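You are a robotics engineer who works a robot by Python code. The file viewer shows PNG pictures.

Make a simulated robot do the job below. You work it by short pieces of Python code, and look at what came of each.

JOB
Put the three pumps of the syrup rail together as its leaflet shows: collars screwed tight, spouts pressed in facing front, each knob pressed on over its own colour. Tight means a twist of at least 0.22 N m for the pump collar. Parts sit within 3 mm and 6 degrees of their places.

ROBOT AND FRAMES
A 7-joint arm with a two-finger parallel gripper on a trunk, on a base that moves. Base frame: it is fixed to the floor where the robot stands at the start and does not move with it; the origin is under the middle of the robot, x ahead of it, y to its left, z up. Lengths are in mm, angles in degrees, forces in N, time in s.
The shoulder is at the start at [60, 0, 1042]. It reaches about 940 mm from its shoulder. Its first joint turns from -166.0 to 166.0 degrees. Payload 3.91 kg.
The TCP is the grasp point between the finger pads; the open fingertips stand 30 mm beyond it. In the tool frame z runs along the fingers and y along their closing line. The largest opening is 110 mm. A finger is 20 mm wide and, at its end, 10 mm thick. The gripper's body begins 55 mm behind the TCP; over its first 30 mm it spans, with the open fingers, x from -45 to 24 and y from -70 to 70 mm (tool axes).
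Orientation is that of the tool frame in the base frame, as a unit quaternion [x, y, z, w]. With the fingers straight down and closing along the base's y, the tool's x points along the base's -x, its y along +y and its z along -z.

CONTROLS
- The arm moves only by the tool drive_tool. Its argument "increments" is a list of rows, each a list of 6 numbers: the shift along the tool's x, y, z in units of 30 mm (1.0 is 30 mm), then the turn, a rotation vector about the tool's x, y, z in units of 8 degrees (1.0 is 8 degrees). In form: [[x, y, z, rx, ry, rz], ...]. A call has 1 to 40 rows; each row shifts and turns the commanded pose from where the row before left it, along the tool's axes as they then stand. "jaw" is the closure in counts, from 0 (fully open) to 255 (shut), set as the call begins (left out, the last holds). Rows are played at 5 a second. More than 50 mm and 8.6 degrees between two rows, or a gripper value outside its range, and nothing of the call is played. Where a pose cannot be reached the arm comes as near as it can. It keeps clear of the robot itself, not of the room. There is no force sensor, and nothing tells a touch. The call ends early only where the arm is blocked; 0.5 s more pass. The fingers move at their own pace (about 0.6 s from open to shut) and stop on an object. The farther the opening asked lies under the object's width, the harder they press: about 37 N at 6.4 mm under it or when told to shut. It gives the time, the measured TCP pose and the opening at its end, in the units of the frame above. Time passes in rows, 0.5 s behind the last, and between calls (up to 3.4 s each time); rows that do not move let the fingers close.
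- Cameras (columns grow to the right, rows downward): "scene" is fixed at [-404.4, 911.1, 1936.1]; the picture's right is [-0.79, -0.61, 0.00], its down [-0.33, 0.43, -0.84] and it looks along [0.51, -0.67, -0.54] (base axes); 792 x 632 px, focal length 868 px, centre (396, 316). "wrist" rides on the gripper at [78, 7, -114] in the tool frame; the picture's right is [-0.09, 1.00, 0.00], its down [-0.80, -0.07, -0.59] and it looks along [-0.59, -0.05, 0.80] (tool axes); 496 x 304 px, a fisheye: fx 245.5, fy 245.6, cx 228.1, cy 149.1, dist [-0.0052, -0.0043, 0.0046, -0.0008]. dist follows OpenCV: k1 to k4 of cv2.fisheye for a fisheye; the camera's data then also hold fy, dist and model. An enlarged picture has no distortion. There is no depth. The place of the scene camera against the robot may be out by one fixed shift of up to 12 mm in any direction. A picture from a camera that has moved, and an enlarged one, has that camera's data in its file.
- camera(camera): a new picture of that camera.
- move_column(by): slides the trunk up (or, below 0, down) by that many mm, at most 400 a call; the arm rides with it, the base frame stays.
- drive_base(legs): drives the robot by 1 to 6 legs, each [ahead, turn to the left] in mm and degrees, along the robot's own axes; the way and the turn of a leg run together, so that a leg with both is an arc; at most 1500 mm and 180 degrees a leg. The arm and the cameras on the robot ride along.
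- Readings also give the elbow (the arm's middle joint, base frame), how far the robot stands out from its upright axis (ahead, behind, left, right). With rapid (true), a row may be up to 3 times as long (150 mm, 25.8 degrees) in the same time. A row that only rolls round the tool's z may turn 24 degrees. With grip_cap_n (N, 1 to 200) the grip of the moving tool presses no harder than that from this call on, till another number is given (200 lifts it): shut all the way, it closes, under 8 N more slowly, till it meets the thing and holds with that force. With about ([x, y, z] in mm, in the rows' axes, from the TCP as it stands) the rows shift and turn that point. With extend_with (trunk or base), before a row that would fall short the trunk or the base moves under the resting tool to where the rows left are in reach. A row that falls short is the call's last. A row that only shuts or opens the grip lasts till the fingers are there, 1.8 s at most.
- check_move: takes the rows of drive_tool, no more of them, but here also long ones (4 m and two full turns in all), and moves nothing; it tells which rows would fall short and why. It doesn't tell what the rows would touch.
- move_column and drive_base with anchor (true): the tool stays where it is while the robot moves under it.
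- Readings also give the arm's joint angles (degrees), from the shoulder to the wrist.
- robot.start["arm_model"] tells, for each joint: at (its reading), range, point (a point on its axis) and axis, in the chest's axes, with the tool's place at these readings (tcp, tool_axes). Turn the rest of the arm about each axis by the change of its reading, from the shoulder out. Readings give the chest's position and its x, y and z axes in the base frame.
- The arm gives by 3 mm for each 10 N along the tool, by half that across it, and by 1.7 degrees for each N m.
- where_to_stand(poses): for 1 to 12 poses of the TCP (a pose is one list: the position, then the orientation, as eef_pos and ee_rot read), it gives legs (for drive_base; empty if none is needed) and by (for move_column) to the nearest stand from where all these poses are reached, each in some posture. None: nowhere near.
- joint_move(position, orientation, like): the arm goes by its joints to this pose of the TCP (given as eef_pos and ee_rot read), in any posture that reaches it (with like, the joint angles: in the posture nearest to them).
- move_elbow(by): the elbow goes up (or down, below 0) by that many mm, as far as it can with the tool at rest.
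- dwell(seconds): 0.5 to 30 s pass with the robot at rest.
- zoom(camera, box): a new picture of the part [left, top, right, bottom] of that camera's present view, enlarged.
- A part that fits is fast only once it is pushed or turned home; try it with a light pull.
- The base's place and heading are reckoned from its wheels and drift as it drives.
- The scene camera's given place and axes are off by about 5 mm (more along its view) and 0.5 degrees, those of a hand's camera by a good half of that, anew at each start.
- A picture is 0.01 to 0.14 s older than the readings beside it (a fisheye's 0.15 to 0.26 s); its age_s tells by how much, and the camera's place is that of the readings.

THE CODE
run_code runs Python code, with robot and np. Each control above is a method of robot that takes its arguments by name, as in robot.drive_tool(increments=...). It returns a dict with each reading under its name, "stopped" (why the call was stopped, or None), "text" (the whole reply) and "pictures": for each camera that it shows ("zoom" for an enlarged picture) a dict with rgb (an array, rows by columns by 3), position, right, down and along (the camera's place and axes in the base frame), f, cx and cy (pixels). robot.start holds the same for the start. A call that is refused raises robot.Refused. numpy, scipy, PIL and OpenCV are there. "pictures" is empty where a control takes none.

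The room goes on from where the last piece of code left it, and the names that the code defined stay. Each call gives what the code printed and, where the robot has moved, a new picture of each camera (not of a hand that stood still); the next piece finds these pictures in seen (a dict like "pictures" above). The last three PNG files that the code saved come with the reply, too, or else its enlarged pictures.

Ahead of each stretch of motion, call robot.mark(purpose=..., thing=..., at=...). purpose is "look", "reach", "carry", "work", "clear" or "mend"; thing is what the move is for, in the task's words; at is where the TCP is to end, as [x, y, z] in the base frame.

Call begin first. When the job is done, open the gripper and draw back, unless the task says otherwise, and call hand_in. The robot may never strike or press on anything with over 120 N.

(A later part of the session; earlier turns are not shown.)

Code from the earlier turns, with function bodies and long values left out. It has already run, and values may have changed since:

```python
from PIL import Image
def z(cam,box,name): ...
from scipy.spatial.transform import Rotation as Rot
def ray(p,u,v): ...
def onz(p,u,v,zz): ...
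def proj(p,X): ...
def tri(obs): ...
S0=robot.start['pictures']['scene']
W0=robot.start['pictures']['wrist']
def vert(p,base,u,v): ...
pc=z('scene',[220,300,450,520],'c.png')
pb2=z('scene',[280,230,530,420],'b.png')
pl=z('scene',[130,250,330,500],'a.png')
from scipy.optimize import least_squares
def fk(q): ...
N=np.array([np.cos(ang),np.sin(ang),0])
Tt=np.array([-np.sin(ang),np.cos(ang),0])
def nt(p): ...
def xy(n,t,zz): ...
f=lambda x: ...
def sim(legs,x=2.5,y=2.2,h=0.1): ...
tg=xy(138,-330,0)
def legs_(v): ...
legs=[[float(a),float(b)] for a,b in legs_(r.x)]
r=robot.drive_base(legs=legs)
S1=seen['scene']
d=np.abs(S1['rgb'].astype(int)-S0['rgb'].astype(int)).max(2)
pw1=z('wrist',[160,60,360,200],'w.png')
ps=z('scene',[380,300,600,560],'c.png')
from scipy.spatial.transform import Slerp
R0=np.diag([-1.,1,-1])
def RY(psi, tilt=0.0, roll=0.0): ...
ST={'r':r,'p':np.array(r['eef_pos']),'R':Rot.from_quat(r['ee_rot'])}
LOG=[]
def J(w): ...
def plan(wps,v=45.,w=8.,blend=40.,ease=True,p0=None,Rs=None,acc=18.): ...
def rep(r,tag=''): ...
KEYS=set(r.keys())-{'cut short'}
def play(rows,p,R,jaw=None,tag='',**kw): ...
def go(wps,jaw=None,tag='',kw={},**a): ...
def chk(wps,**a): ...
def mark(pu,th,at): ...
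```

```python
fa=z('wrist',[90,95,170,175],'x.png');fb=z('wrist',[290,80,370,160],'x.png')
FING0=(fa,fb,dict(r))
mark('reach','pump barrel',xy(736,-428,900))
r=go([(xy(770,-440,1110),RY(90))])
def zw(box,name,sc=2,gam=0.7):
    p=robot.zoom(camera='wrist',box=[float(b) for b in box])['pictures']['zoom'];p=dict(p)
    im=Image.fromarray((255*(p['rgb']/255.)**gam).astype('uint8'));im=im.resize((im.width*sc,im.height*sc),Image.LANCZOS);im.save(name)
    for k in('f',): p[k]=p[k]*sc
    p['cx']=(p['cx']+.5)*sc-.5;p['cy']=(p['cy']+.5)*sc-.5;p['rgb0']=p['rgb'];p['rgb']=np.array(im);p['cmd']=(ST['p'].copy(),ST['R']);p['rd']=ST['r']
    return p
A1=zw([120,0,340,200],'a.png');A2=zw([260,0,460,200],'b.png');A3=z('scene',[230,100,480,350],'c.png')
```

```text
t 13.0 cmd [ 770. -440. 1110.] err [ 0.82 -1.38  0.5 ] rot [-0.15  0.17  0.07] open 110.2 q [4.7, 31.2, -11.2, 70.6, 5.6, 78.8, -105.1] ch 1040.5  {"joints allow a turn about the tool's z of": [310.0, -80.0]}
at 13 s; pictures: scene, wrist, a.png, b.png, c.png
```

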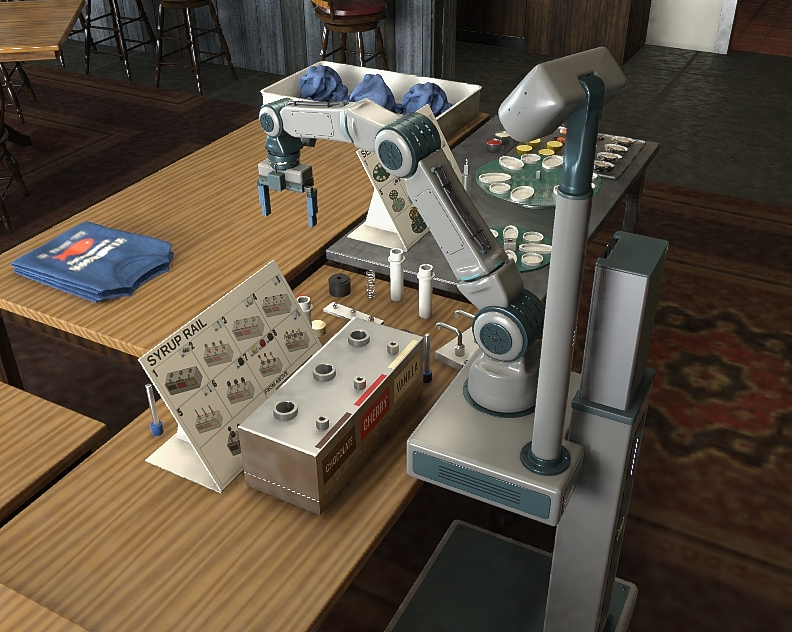

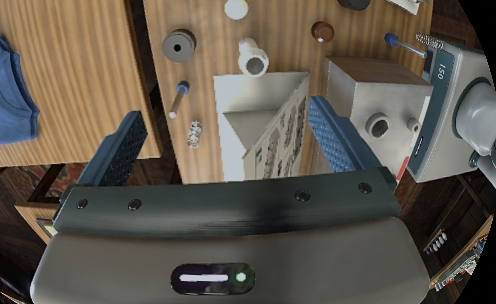

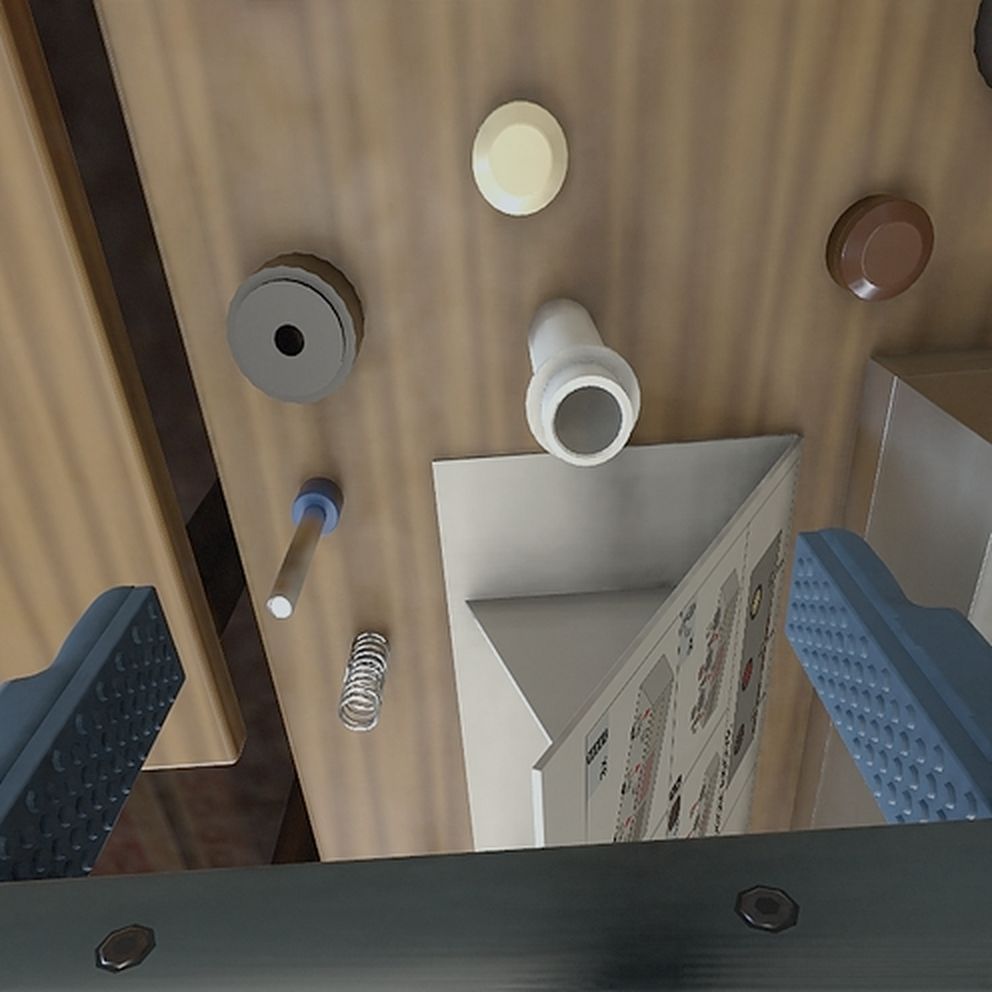

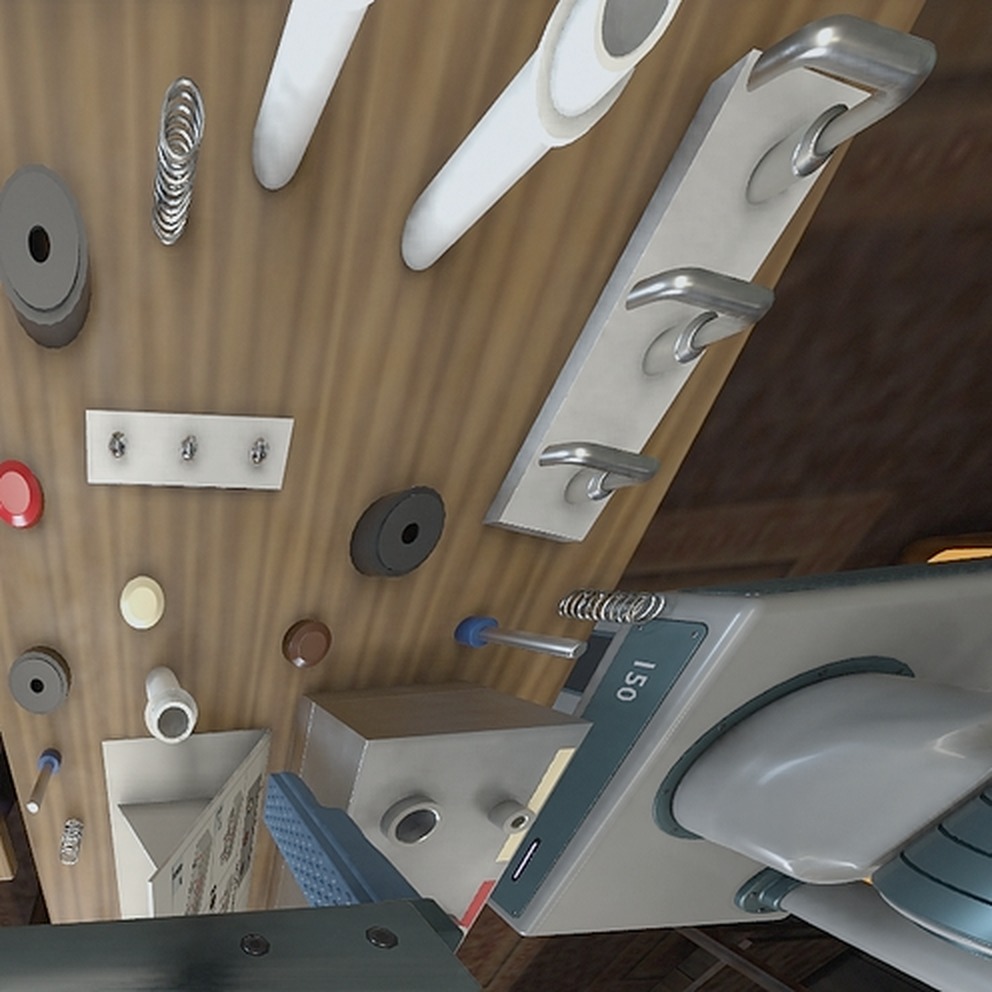

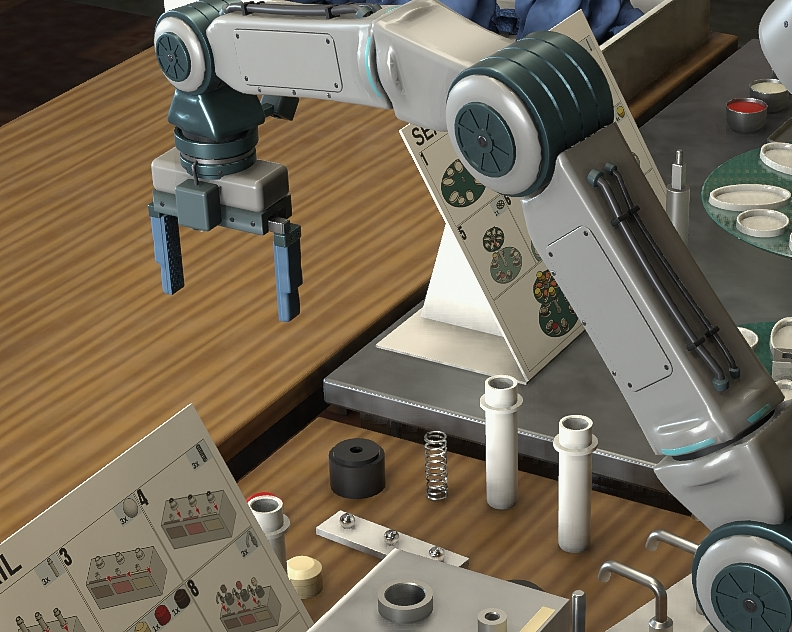

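```python
KEYS|={"joints allow a turn about the tool's z of"}
from scipy import ndimage as ndi
from PIL import ImageDraw
def projv(p,X):
    d=X-p['position'];c0=d@p['right'];c1=d@p['down'];c2=d@p['along']
    return np.stack([p['cx']+p['f']*c0/c2,p['cy']+p['f']*c1/c2],-1)
def W(n,t,zz): 
    n,t,zz=np.broadcast_arrays(n,t,zz);return n[...,None]*N+t[...,None]*Tt+zz[...,None]*np.array([0,0,1.])
def samp(p,X,img=None):
    uv=projv(p,X);img=p['rgb'] if img is None else img
    if img.ndim==2: return ndi.map_coordinates(img.astype(float),[uv[...,1],uv[...,0]],order=1,mode='nearest')
    return np.stack([ndi.map_coordinates(img[...,k].astype(float),[uv[...,1],uv[...,0]],order=1,mode='constant') for k in range(3)],-1)
def ortho(p,c,half=30,px=480,circles=(),grid=5):
    g=np.linspace(half,-half,px);nn,tt=np.meshgrid(c[0]+g,c[1]+g,indexing='ij')
    im=Image.fromarray(samp(p,W(nn,tt,c[2])).astype('uint8'));d=ImageDraw.Draw(im);s=(px-1)/(2*half)
    f=lambda n,t:((half-(t-c[1]))*s,(half-(n-c[0]))*s)
    for k in np.arange(np.ceil((c[0]-half)/grid)*grid,c[0]+half,grid):
        y=f(k,0)[1];d.line([0,y,6,y],fill='yellow');d.text((8,y-5),'%d'%k,fill='yellow')
    for k in np.arange(np.ceil((c[1]-half)/grid)*grid,c[1]+half,grid):
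        x=f(0,k)[0];d.line([x,0,x,6],fill='yellow');d.text((x-10,8),'%d'%k,fill='yellow')
    for (n,t,rr) in circles:
        for a in np.arange(0,360,6): d.point(f(n+rr*np.cos(np.radians(a)),t+rr*np.sin(np.radians(a))),fill='red')
        x,y=f(n,t);d.line([x-4,y,x+4,y],fill='red');d.line([x,y-4,x,y+4],fill='red')
    return im
def tile(ims,name,cols=2):
    w=max(i.width for i in ims);h=max(i.height for i in ims);rows=(len(ims)+cols-1)//cols
    T_=Image.new('RGB',(w*min(cols,len(ims)),h*rows))
    for k,i in enumerate(ims): T_.paste(i,((k%cols)*w,(k//cols)*h))
    T_.save(name)
def fitc(p,c,r0,dr=2.5,sign=0,arc=(0,360),fixr=False,it=3,smooth=0.12):
    # circle on plane z=c[2]; sign +1: brighter outside
    g=p['rgb'].astype(float).mean(2);n0,t0,rr=c[0],c[1],r0
    a=np.radians(np.arange(arc[0],arc[1],2.))
    for k in range(it):
        rs=np.arange(rr-dr,rr+dr,0.04)
        v=samp(p,W(n0+np.cos(a)[:,None]*rs,t0+np.sin(a)[:,None]*rs,c[2]),g)
        dv=ndi.gaussian_filter1d(ndi.gaussian_filter1d(v,1,axis=0),smooth/0.04,axis=1,order=1)
        sc=np.abs(dv) if sign==0 else dv*sign;j=sc.argmax(1);wt=np.clip(sc.max(1),0,None);wt=np.minimum(wt/(np.percentile(wt,60)+1e-9),1)
        pn=n0+np.cos(a)*rs[j];pt=t0+np.sin(a)*rs[j]
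        f=lambda x:wt*(np.hypot(pn-x[0],pt-x[1])-(r0 if fixr else x[2]))
        s=least_squares(f,[n0,t0,rr],loss='cauchy',f_scale=0.15);n0,t0=s.x[:2];rr=r0 if fixr else s.x[2];dr=max(dr*0.5,0.6)
    return np.array([n0,t0,rr,np.mean(np.abs(s.fun)<0.15)])
def zat(X,half,cam='wrist',name='x.png',gam=0.7):
    # zoom about world point X (n,t,z), half size in mm
    base=seenp(cam);Xw=xy(*X);uv=proj(base,Xw);dist=np.linalg.norm(Xw-base['position']);h=max(half/dist*base['f'],8)
    H_,W_=base['rgb'].shape[:2];box=[max(uv[0]-h,0),max(uv[1]-h,0),min(uv[0]+h,W_),min(uv[1]+h,H_)]
    if cam=='wrist': return zw(box,name,gam=gam)
    p=robot.zoom(camera=cam,box=[float(b) for b in box])['pictures']['zoom'];Image.fromarray(p['rgb']).save(name);return p
def seenp(cam): return robot.camera(camera=cam)['pictures'][cam]
for nm,(p,u,v,zz) in dict(barC=(A1,587,420,886),knV=(A1,520,160,776),knB=(A1,893,254,776),col3=(A1,289,340,790),plu3=(A1,280,605,872),plu3b=(A1,319,500,750),spr3=(A1,359,709,819),spr3b=(A1,371,652,750),leaf=(A1,538,769,1012),leafb=(A1,433,461,752),knR=(A2,14,492,776),col1=(A2,38,243,790),col2=(A2,409,533,790),b1=(A2,118,445,766),b2=(A2,188,448,766),b3=(A2,259,451,766),s2=(A2,415,825,910),plu2=(A2,580,650,872),plu2b=(A2,468,633,750)).items(): print(nm,nt(onz(p,u,v,zz)))
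for o in [[(A1,587,420),(pb2,74,236)],[(A2,38,243),(pb2,188,167)],[(A2,415,825),(pc,464,101)],[(A1,520,160),(pb2,122,312)],[(A1,538,769),(pl,508,24)],[(A2,188,448),(pb2,232,276)]]:
    X,e=tri(o);print(nt(X),e)
B1=zat((736,-428,886),35,name='a.png');B2=zat((533,-332,910),40,name='b.png');B3=zw([262,100,312,190],'c.png')
```

```text
barC [ 734.18 -414.1   886.  ]
knV [ 750.64 -492.    776.  ]
knB [ 585.24 -441.59  776.  ]
col3 [ 861.43 -432.78  790.  ]
plu3 [ 871.43 -340.34  872.  ]
plu3b [ 872.   -341.14  750.  ]
spr3 [ 858.29 -245.47  819.  ]
spr3b [ 859.33 -241.01  750.  ]
leaf [ 762.62 -348.5  1012.  ]
leafb [ 805.75 -358.02  752.  ]
knR [ 850.65 -578.2   776.  ]
col1 [ 803.86 -688.22  790.  ]
col2 [ 526.08 -522.74  790.  ]
b1 [ 762.8 -599.5  766. ]
b2 [ 707.03 -592.92  766.  ]
b3 [ 650.06 -586.22  766.  ]
s2 [ 520.02 -310.47  910.  ]
plu2 [ 414.48 -437.28  872.  ]
plu2b [ 417.69 -435.6   750.  ]
[ 732.55 -417.72  892.84] [2.6788669777083505, 2.6788669777083647]
[ 803.16 -688.63  790.44] [0.8607226000736329, 0.8607226000736121]
[ 526.6  -317.99  920.24] [1.486092402696968, 1.4860924026967928]
[ 747.78 -494.08  777.88] [3.5215600936104563, 3.521560093610541]
[ 759.88 -357.92 1020.92] [3.3313156004166764, 3.331315600416735]
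[ 706.24 -593.52  766.79] [1.1228994930224845, 1.1228994930226783]
at 13 s; pictures: a.png, b.png, c.png
```

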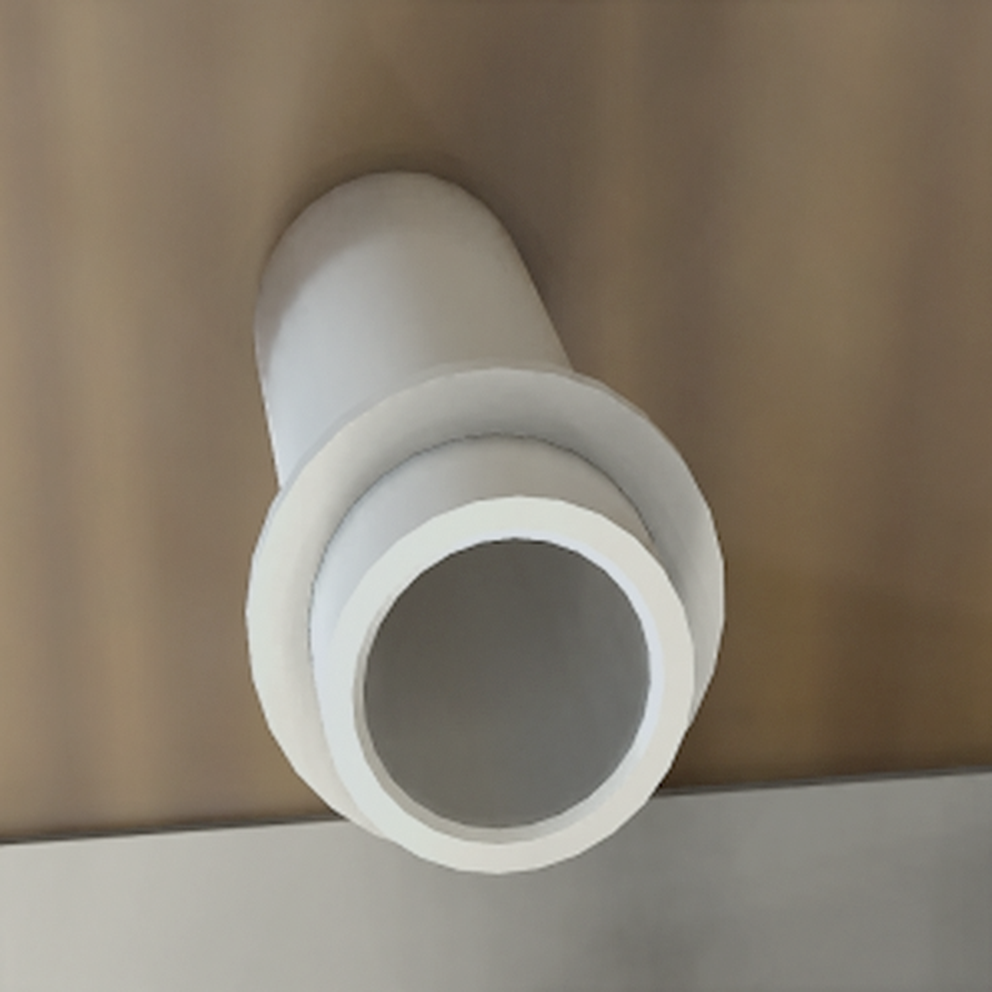

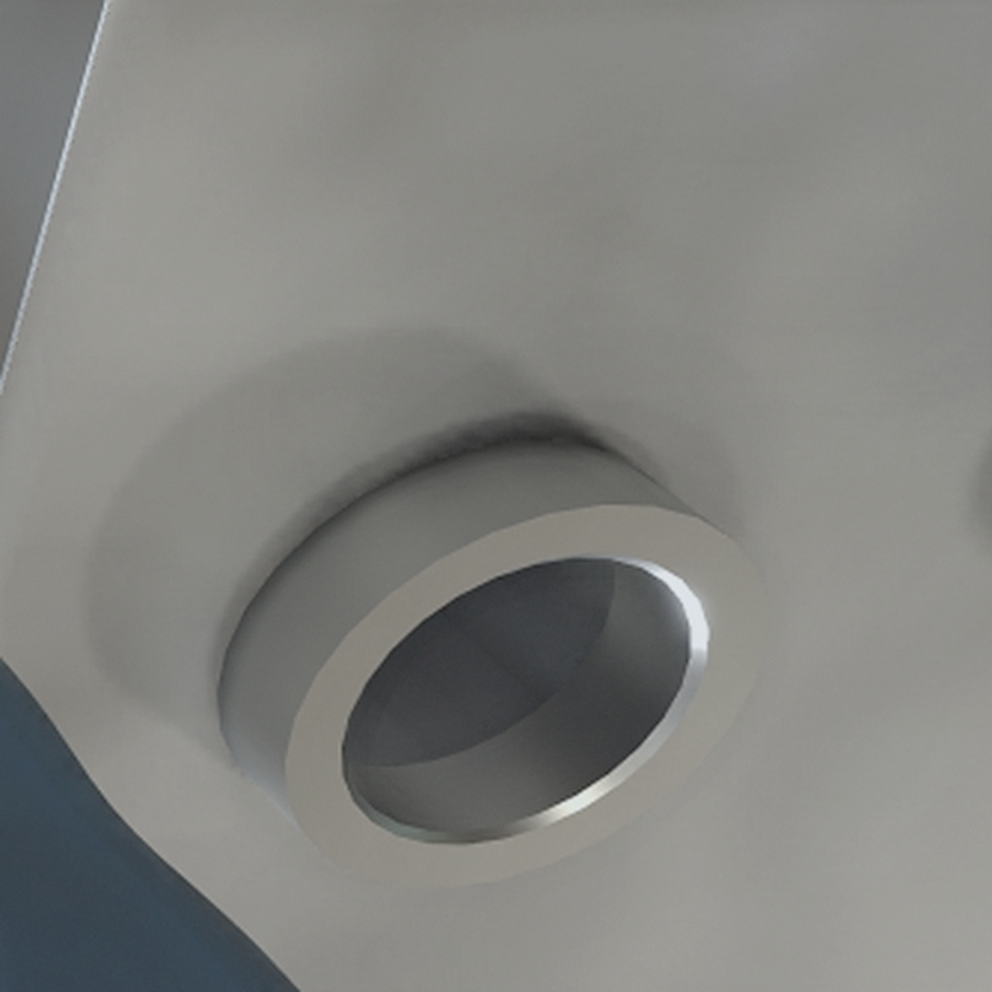

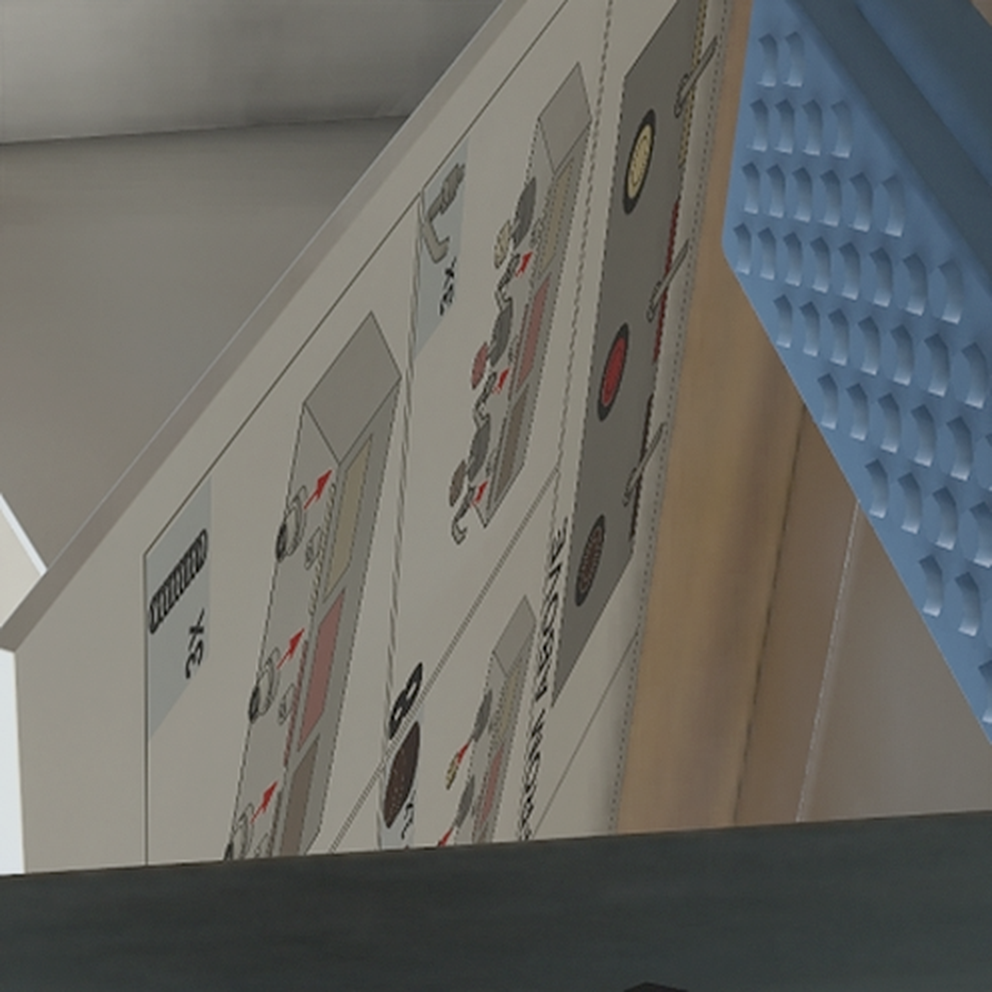

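```python
pairs=[((A1,587,420),(pb2,74,236)),((A2,38,243),(pb2,188,167)),((A2,415,825),(pc,464,101)),((A1,520,160),(pb2,122,312)),((A1,538,769),(pl,508,24)),((A2,188,448),(pb2,232,276)),((A2,118,445),(pb2,177,255)),((A2,259,451),(pb2,289,297)),((A2,580,650),(pb2,466,347)),((A2,366,741),(pc,454,48)),((A2,87,410),(pb2,169,244)),((A2,88,483),(pb2,138,266)),((A2,293,419),(pb2,329,303)),((A2,485,522),(pb2,492,426)),((A2,520,821),(pc,562,125)),((A2,185,100),(pb2,287,150))]
def shifted(p,x):
    q=dict(p);Rr=Rot.from_rotvec(np.radians(x[3:6]));c=np.array([196,-300,0.])
    Rz=Rot.from_euler('z',x[6],degrees=True)
    q['position']=Rz.apply(p['position']+x[:3]-c)+c
    for k in('right','down','along'): q[k]=(Rz*Rr).apply(p[k])
    return q
def res(x):
    out=[]
    for a,b in pairs:
        o1,d1=ray(*a);o2,d2=ray(shifted(b[0],x),b[1],b[2]);c=np.cross(d1,d2);out.append((o1-o2)@c/np.linalg.norm(c))
    return np.r_[out,x[:3]/10,x[3:6]/0.4,x[6]/1.]
s=least_squares(res,np.zeros(7),loss='soft_l1');print(s.x,s.fun)
for a,b in pairs: print(nt(tri([a,(shifted(b[0],s.x),b[1],b[2])])[0]))
for zz in (886,896):
    print(fitc(B1,nt(onz(B1,506,685,zz)),15.8*(1224-zz)/338,dr=1,sign=-1,arc=(-60,120)))
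    print(fitc(B1,nt(onz(B1,506,685,zz)),12.5*(1224-zz)/338,dr=1.5,sign=1))
tile([ortho(B1,(734,-417,896)),ortho(B2,(527,-317,920))],'a.png')
```

```text
[ 0.91 -0.25  0.46 -0.05 -0.43  0.   -0.14] [ 0.47  0.19 -0.39 -1.91  1.64 -0.2   0.27 -0.41  0.12 -2.29  0.11 -0.48 -0.86  1.03  0.39  3.8   0.09 -0.02  0.05 -0.14 -1.08  0.01 -0.14]
[ 736.13 -420.07  905.63]
[ 801.94 -679.63  811.93]
[ 534.44 -323.04  928.81]
[ 750.39 -493.61  793.65]
[ 763.47 -362.91 1030.65]
[ 709.2  -590.1   783.98]
[ 762.97 -596.16  784.64]
[ 654.45 -583.69  784.28]
[ 433.12 -441.61  890.73]
[ 587.27 -396.72  916.73]
[ 784.27 -618.04  776.83]
[ 789.11 -578.3   776.66]
[ 628.48 -600.11  776.97]
[ 450.38 -524.42  766.88]
[ 452.98 -322.42  934.  ]
[ 719.22 -701.75  839.41]
[ 735.03 -413.5    15.57    0.81]
[ 733.76 -413.6    12.89    1.  ]
[ 735.84 -416.61   15.17    0.82]
[ 734.66 -416.72   12.51    1.  ]
at 13 s; pictures: a.png
```

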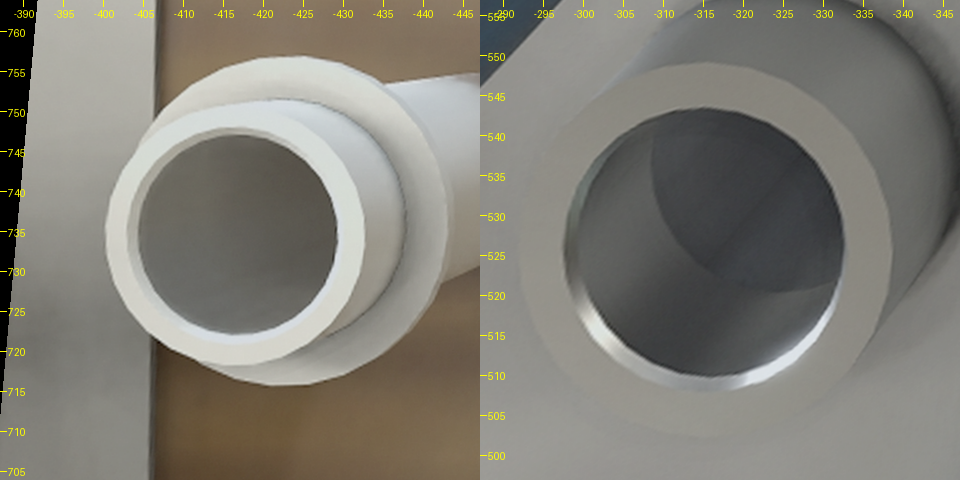

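```python
SX=s.x.copy()
r=go([(xy(738,-426,1030),RY(90)),(xy(735.5,-422,965),RY(90))],jaw=J(62),v=35)
C1=zat((735,-419,903),35,name='a.png');C2=zat((533,-322,927),40,name='b.png');C3=zw([120,0,340,200],'c.png')
```

```text
t 14.7 cmd [ 735.5 -422.   965. ] err [ 0.5  -0.87 -0.3 ] rot [-0.22  0.26  0.07] open 62.7 q [3.8, 32.4, -9.1, 93.5, 5.7, 54.8, -104.6] ch 1040.5
at 15 s; pictures: scene, wrist, a.png, b.png, c.png
```

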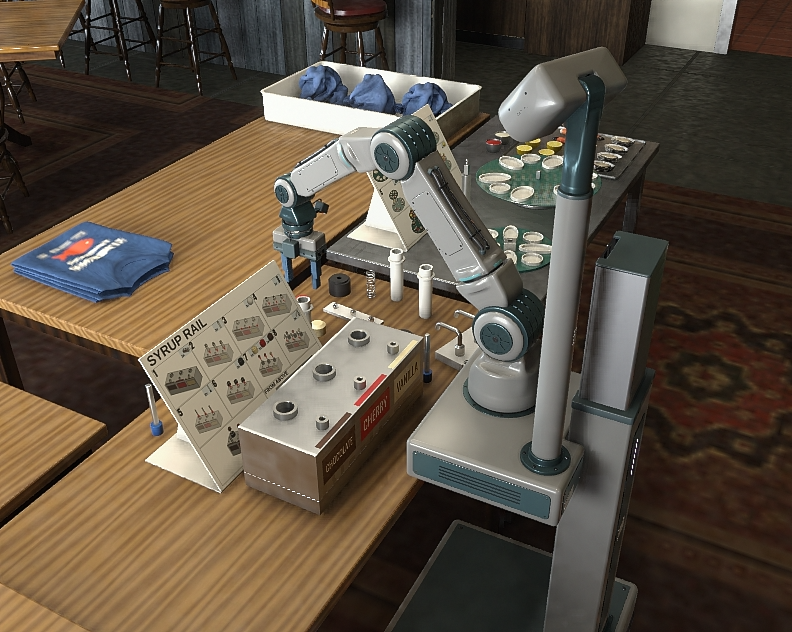

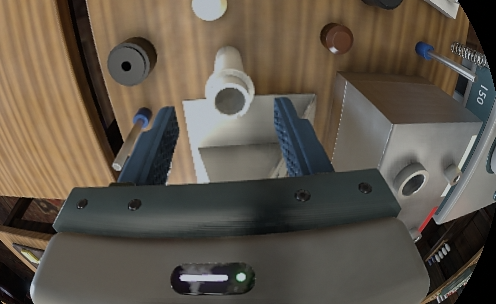

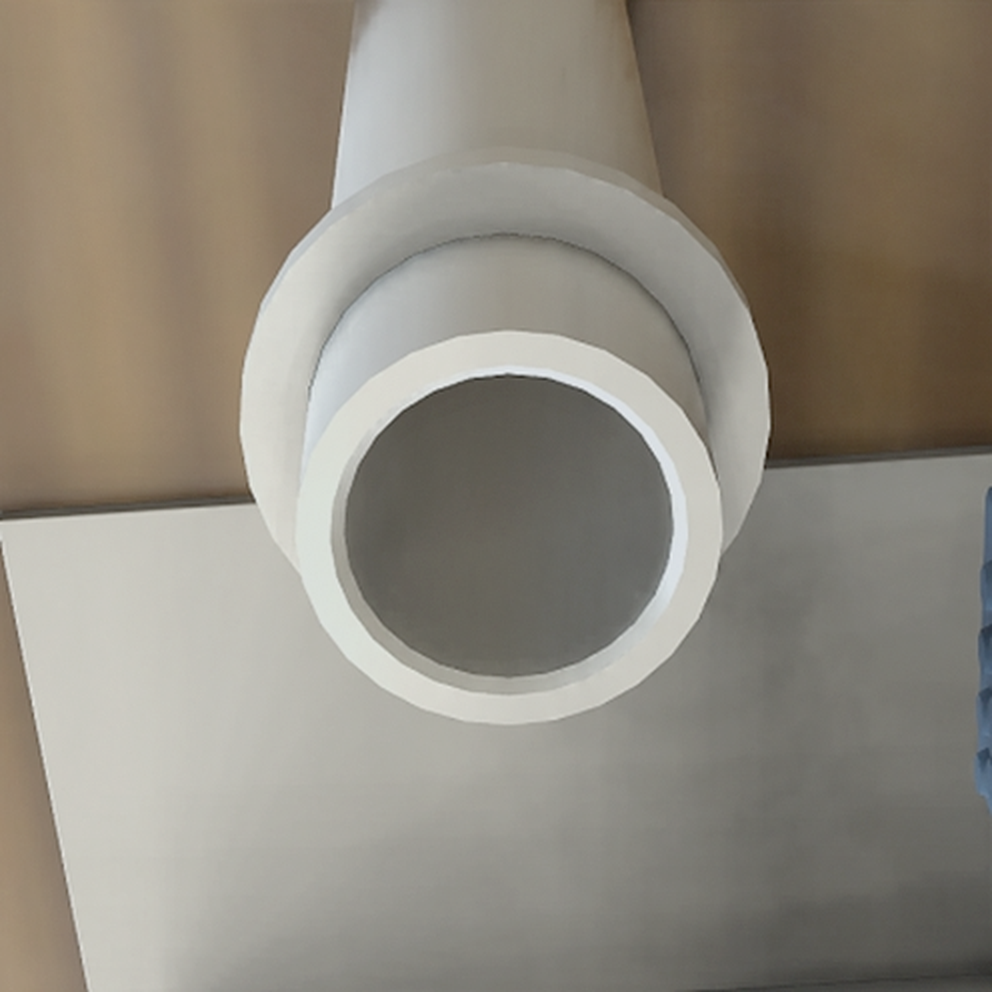

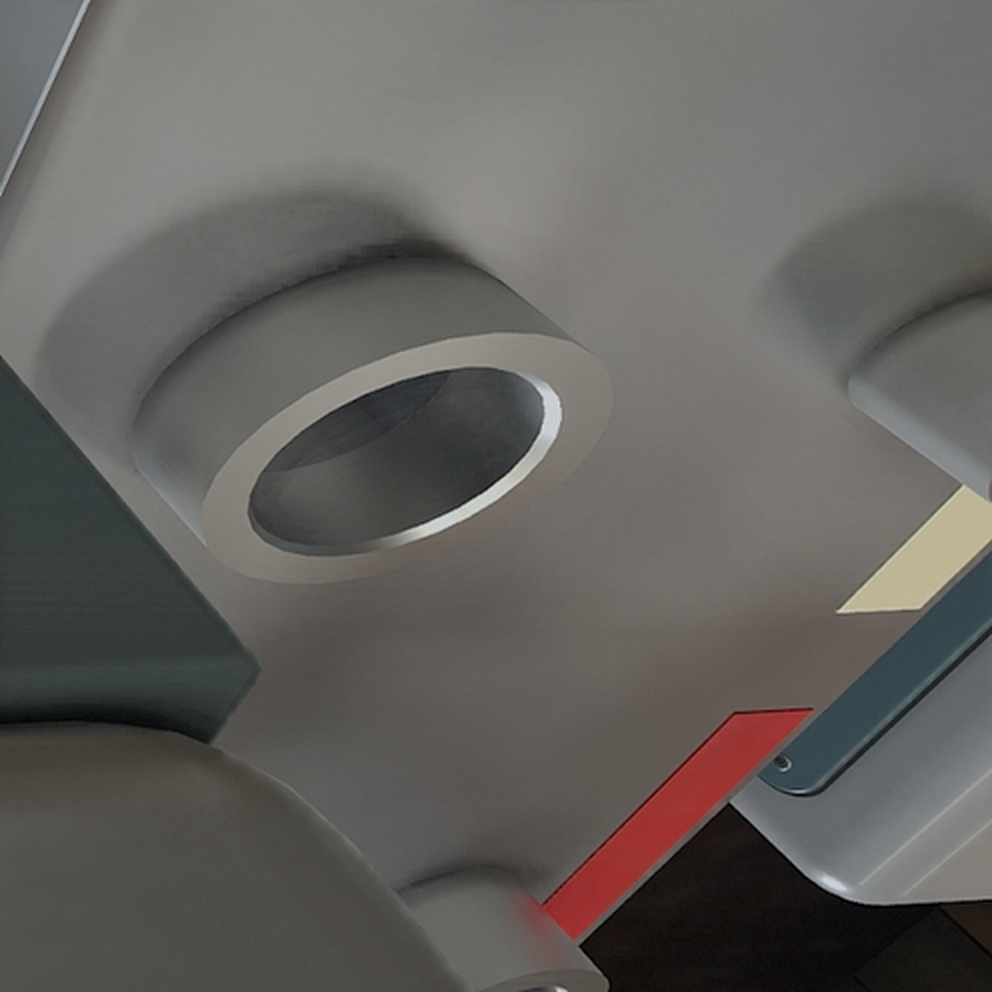

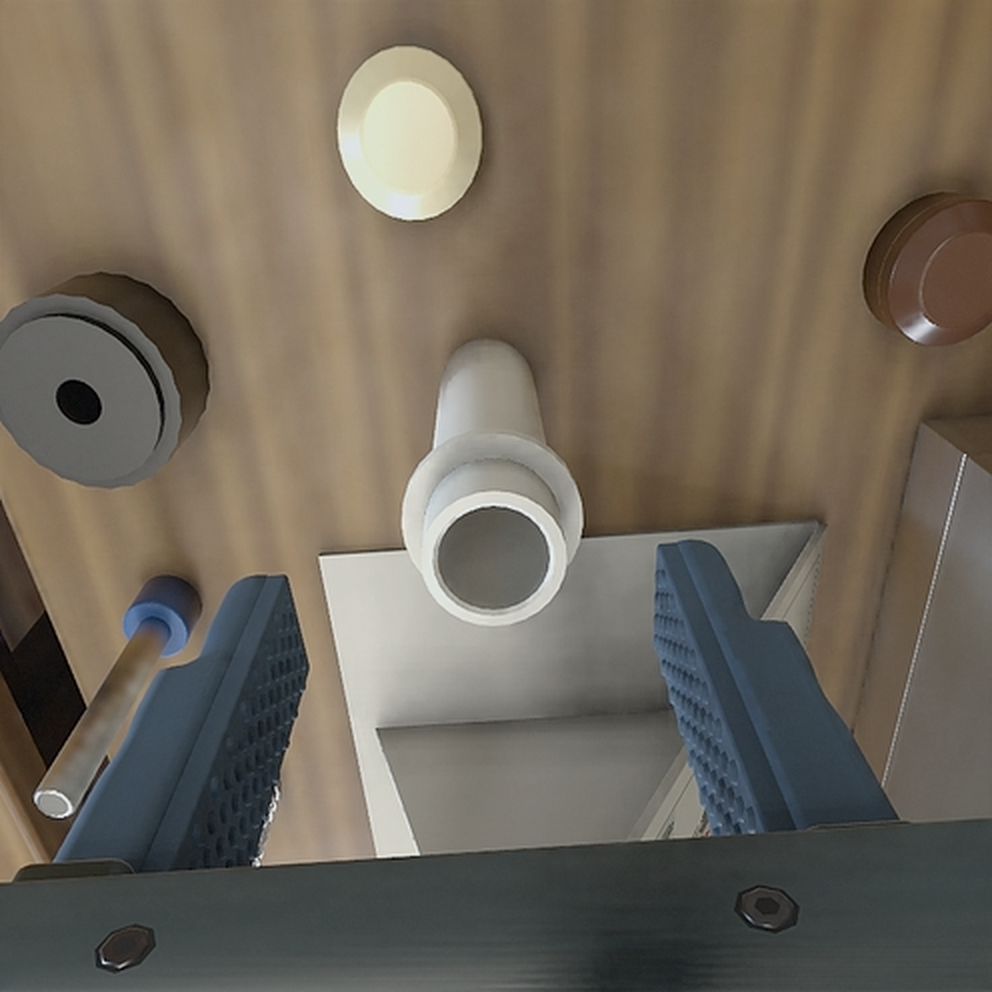

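```python
def toolcam(p,r):
    Rr=Rot.from_quat(r['ee_rot']).inv();return Rr.apply(p['position']-np.array(r['eef_pos'])),np.array([Rr.apply(p[k]) for k in('right','down','along')])
np.set_printoptions(precision=4)
for p,rr in [(W0,robot.start),(FING0[0],FING0[2]),(A1,A1['rd']),(C1,C1['rd'])]: print(*toolcam(p,rr),sep='\n')
np.set_printoptions(precision=2)
for o in [[(B1,506,685),(C1,509,527)],[(A1,289,340),(C3,79,402)],[(A1,433,461),(C3,319,555)],[(A1,280,605),(C3,52,802)],[(A1,520,160),(C3,410,136)],[(B2,525,699),(C2,405,460)],[(A1,797,435),(C3,819,522)],[(A1,466,601),(C3,376,727)]]:
    X,e=tri(o);print(nt(X),np.array(e))
f1=zw([150,92,195,137],'x.png');f2=zw([258,85,303,130],'x.png')
im=[Image.fromarray((255*(q['rgb']/255.)**.6).astype('uint8')).resize((496,496)) for q in FING0[:2]]
tile([Image.fromarray(f1['rgb']).resize((496,496)),Image.fromarray(f2['rgb']).resize((496,496))]+im,'a.png')
```

```text
[  78.8132    6.5424 -115.    ]
[[-0.0877  0.9962 -0.0014]
 [-0.8006 -0.0713 -0.5949]
 [-0.5927 -0.0511  0.8038]]
[  77.4945    7.4214 -114.3988]
[[-0.0885  0.9961  0.0037]
 [-0.8014 -0.069  -0.5941]
 [-0.5915 -0.0555  0.8044]]
[  78.1916    6.8869 -114.078 ]
[[-0.089   0.9961 -0.0008]
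 [-0.8013 -0.0721 -0.5941]
 [-0.5917 -0.0523  0.8044]]
[  78.29      7.3582 -114.2652]
[[-0.0887  0.996   0.    ]
 [-0.8008 -0.0713 -0.5947]
 [-0.5925 -0.0527  0.8039]]
[ 734.6  -418.11  901.44] [0.7 0.7]
[ 858.79 -434.43  801.45] [0.63 0.63]
[ 804.11 -363.03  767.94] [0.48 0.48]
[ 866.72 -347.37  886.74] [0.49 0.49]
[ 750.67 -491.28  772.44] [0.53 0.53]
[ 530.3  -318.95  925.42] [0.54 0.54]
[ 619.58 -363.81  778.33] [0.11 0.11]
[ 795.57 -279.74  766.51] [0.02 0.02]
at 15 s; pictures: x.png, a.png
```

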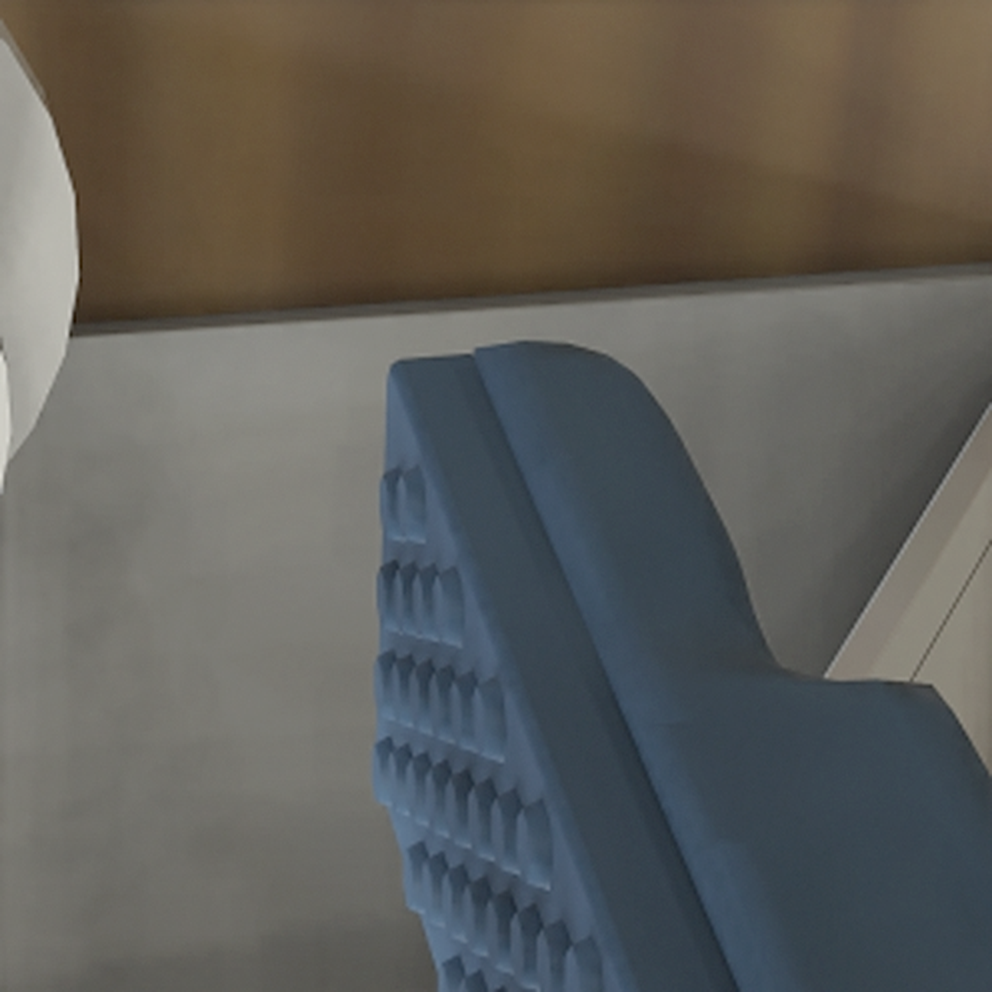

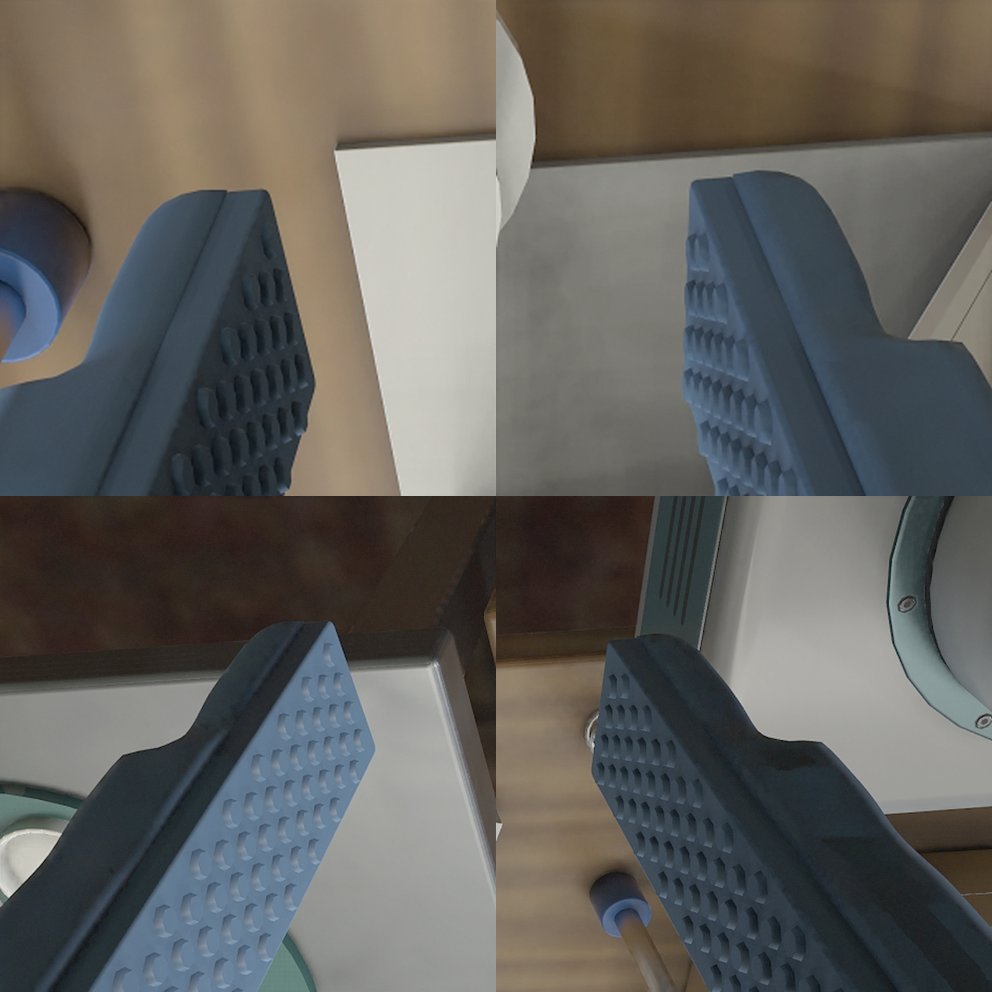

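```python
CP0=np.array([78.2,7.05,-114.4]);CA0=np.array([[-0.0885,0.9961,0.0003],[-0.801,-0.0712,-0.5945],[-0.5921,-0.0528,0.8041]])
u_,s_,vt=np.linalg.svd(CA0);CA0=u_@vt
for p in (A1,C1):
    Rr=p['cmd'][1].inv();print(Rr.apply(p['position']-p['cmd'][0]),np.degrees(Rot.from_matrix(np.array([Rr.apply(p[k]) for k in('right','down','along')]).T@CA0).as_rotvec()))
obsf=[(f1,536,382,1,-1,62.7),(f1,632,774,-1,-1,62.7),(f2,389,361,1,1,62.7),(f2,378,803,-1,1,62.7),(FING0[0],331,125,1,-1,110.2),(FING0[0],376,254,-1,-1,110.2),(FING0[1],112,144,1,1,110.2),(FING0[1],95,278,-1,1,110.2)]
def rf(x):
    A=(Rot.from_rotvec(np.radians(x[3:6])).as_matrix()@CA0.T).T;o=[]
    for p,u,v,sx,sy,op in obsf:
        d=A@(np.array([sx*x[6],sy*(op/2+x[7]),30])-CP0-x[:3]);o+=list((d[:2]/d[2]-[(u-p['cx'])/p['f'],(v-p['cy'])/p['f']])*d[2]/0.1)
    return np.r_[o,x[:3]/2.5,x[3:6]/0.25,(x[6]-10)/.7,x[7]/.5]
s=least_squares(rf,[0,0,0,0,0,0,10,0]);print(s.x,s.fun);print(np.sqrt(np.diag(np.linalg.inv(s.jac.T@s.jac))))
```

```text
[  79.28    5.62 -114.8 ] [-0.23  0.17 -0.04]
[  78.73    6.24 -114.3 ] [-0.27  0.2  -0.06]
[-2.2   1.97  3.76  0.12  0.05 -0.03  9.91  0.78] [-0.37 -1.37  0.4   2.42 -0.5   1.22 -0.91 -9.12  0.   -1.01  0.28  1.95  0.94  1.29  0.19  4.61 -0.88  0.79  1.5   0.5   0.2  -0.1  -0.12  1.57]
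[0.6  0.52 0.5  0.16 0.23 0.09 0.05 0.13]
at 15 s; pictures: none, as the robot has not moved
```

```python
obsf[3]=(f2,380,770,-1,1,62.7)
s=least_squares(rf,[0,0,0,0,0,0,10,0],loss='soft_l1');print(s.x,s.fun)
HE=s.x[:6].copy()
def recam(p,he=None):
    he=HE if he is None else he
    q=dict(p)
    if 'raw' not in q: q['raw']={k:np.array(p[k]) for k in('position','right','down','along')}
    M=np.array([q['raw'][k] for k in('right','down','along')]).T@CA0;u,_,vt=np.linalg.svd(M);M=u@vt
    q['Rt']=Rot.from_matrix(M);q['position']=q['cmd'][0]+M@(CP0+he[:3])
    A=M@Rot.from_rotvec(np.radians(he[3:6])).as_matrix()@CA0.T
    q['right'],q['down'],q['along']=A.T
    return q
_zw=zw
def zw(box,name,sc=2,gam=0.7): return recam(_zw(box,name,sc,gam))
A1,A2,B1,B2,C1,C2,C3=[recam(p) for p in (A1,A2,B1,B2,C1,C2,C3)]
for o in [[(B1,506,685),(C1,509,527)],[(A1,289,340),(C3,79,402)],[(A1,433,461),(C3,319,555)],[(A1,280,605),(C3,52,802)],[(B2,525,699),(C2,405,460)],[(A1,797,435),(C3,819,522)],[(A1,466,601),(C3,376,727)]]:
    X,e=tri(o);print(nt(X),np.array(e))
for zz in (894,897,900):
    for p,uv in ((B1,(506,685)),(C1,(509,527))):
        print(zz,fitc(p,nt(onz(p,*uv,zz)),15.8,dr=1,sign=-1,arc=(20,160)),fitc(p,nt(onz(p,*uv,zz)),12.5,dr=1.5,sign=1))
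tile([ortho(C1,(733,-417,897)),ortho(C1,(733,-417,877)),ortho(C2,(527,-317,921)),ortho(B2,(527,-317,921))],'a.png')
```

```text
[-1.95  1.36  3.23 -0.13 -0.01  0.01  9.76  0.94] [-0.28 -0.61 -0.14 -0.15  0.24  0.29 -0.85  0.84  0.58  0.33 -0.02  0.05  0.29 -0.14  0.08 -0.55 -0.78  0.54  1.29 -0.51 -0.05  0.05 -0.35  1.89]
[ 732.24 -415.68  900.36] [0.19 0.19]
[ 854.54 -432.28  802.79] [0.3 0.3]
[ 800.7  -361.52  769.03] [0.01 0.01]
[ 863.24 -345.56  885.51] [0.02 0.02]
[ 527.22 -315.11  922.23] [0.69 0.69]
[ 614.99 -358.4   770.15] [0.45 0.45]
[ 792.51 -278.12  765.94] [0.53 0.53]
894 [ 731.69 -413.44   16.24    1.  ] [ 731.79 -413.7    12.47    1.  ]
894 [ 731.39 -416.63   18.97    0.6 ] [ 732.32 -412.25   12.58    1.  ]
897 [ 731.97 -414.39   16.1     1.  ] [ 732.07 -414.63   12.35    1.  ]
897 [ 732.29 -413.21   16.1     1.  ] [ 732.25 -413.65   12.37    1.  ]
900 [ 732.25 -415.33   15.95    1.  ] [ 732.34 -415.57   12.24    1.  ]
900 [ 732.21 -414.63   15.84    1.  ] [ 732.17 -415.06   12.16    1.  ]
at 15 s; pictures: a.png
```

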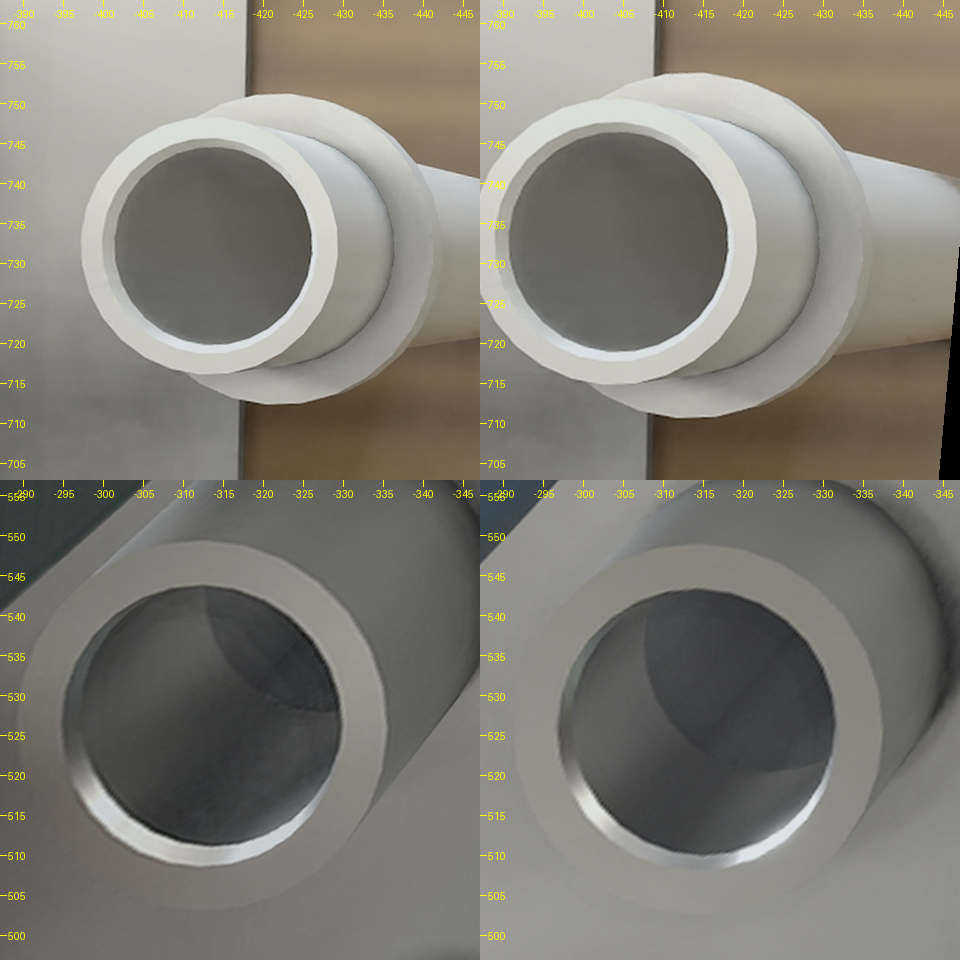

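```python
print(nt(onz(A1,538,769,1026)))
def grip(jaw,n=1,tag='grip',**kw): return play([[0]*6]*n,ST['p'],ST['R'],jaw,tag,**kw)
r=go([(xy(732.3,-414.6,940),RY(90)),(xy(732.2,-414.5,911.5),RY(90))],jaw=J(50),v=25,blend=12)
D0=zat((732,-414,895),35,name='a.png')
print(fitc(D0,(732.2,-414.5,898.5),12.3,dr=1.5,sign=1))
r=grip(255)
D1=zat((732,-414,895),35,name='b.png');print(fitc(D1,(732.2,-414.5,898.5),12.3,dr=1.5,sign=1))
S=zat((735,-400,930),110,cam='scene',name='c.png')
```

```text
[ 760.09 -359.   1026.  ]
 t 15.8 cmd [ 732.2 -414.5  911.5] err [-0.06  0.08  0.9 ] rot [-0.22  0.26  0.07] open 49.7 q [2.8, 36.4, -9.4, 96.8, 7.2, 47.7, -105.1] ch 1040.7  
[ 731.96 -414.58   13.01    0.81]
grip t 16.7 cmd [ 732.2 -414.5  911.5] err [-0.04  0.18  1.4 ] rot [-0.    0.    0.16] open 30.7 q [2.9, 36.2, -9.3, 97.0, 7.4, 47.4, -105.2] ch 1040.7  
[ 732.13 -414.83   12.23    1.  ]
at 17 s; pictures: scene, wrist, a.png, b.png, c.png
```

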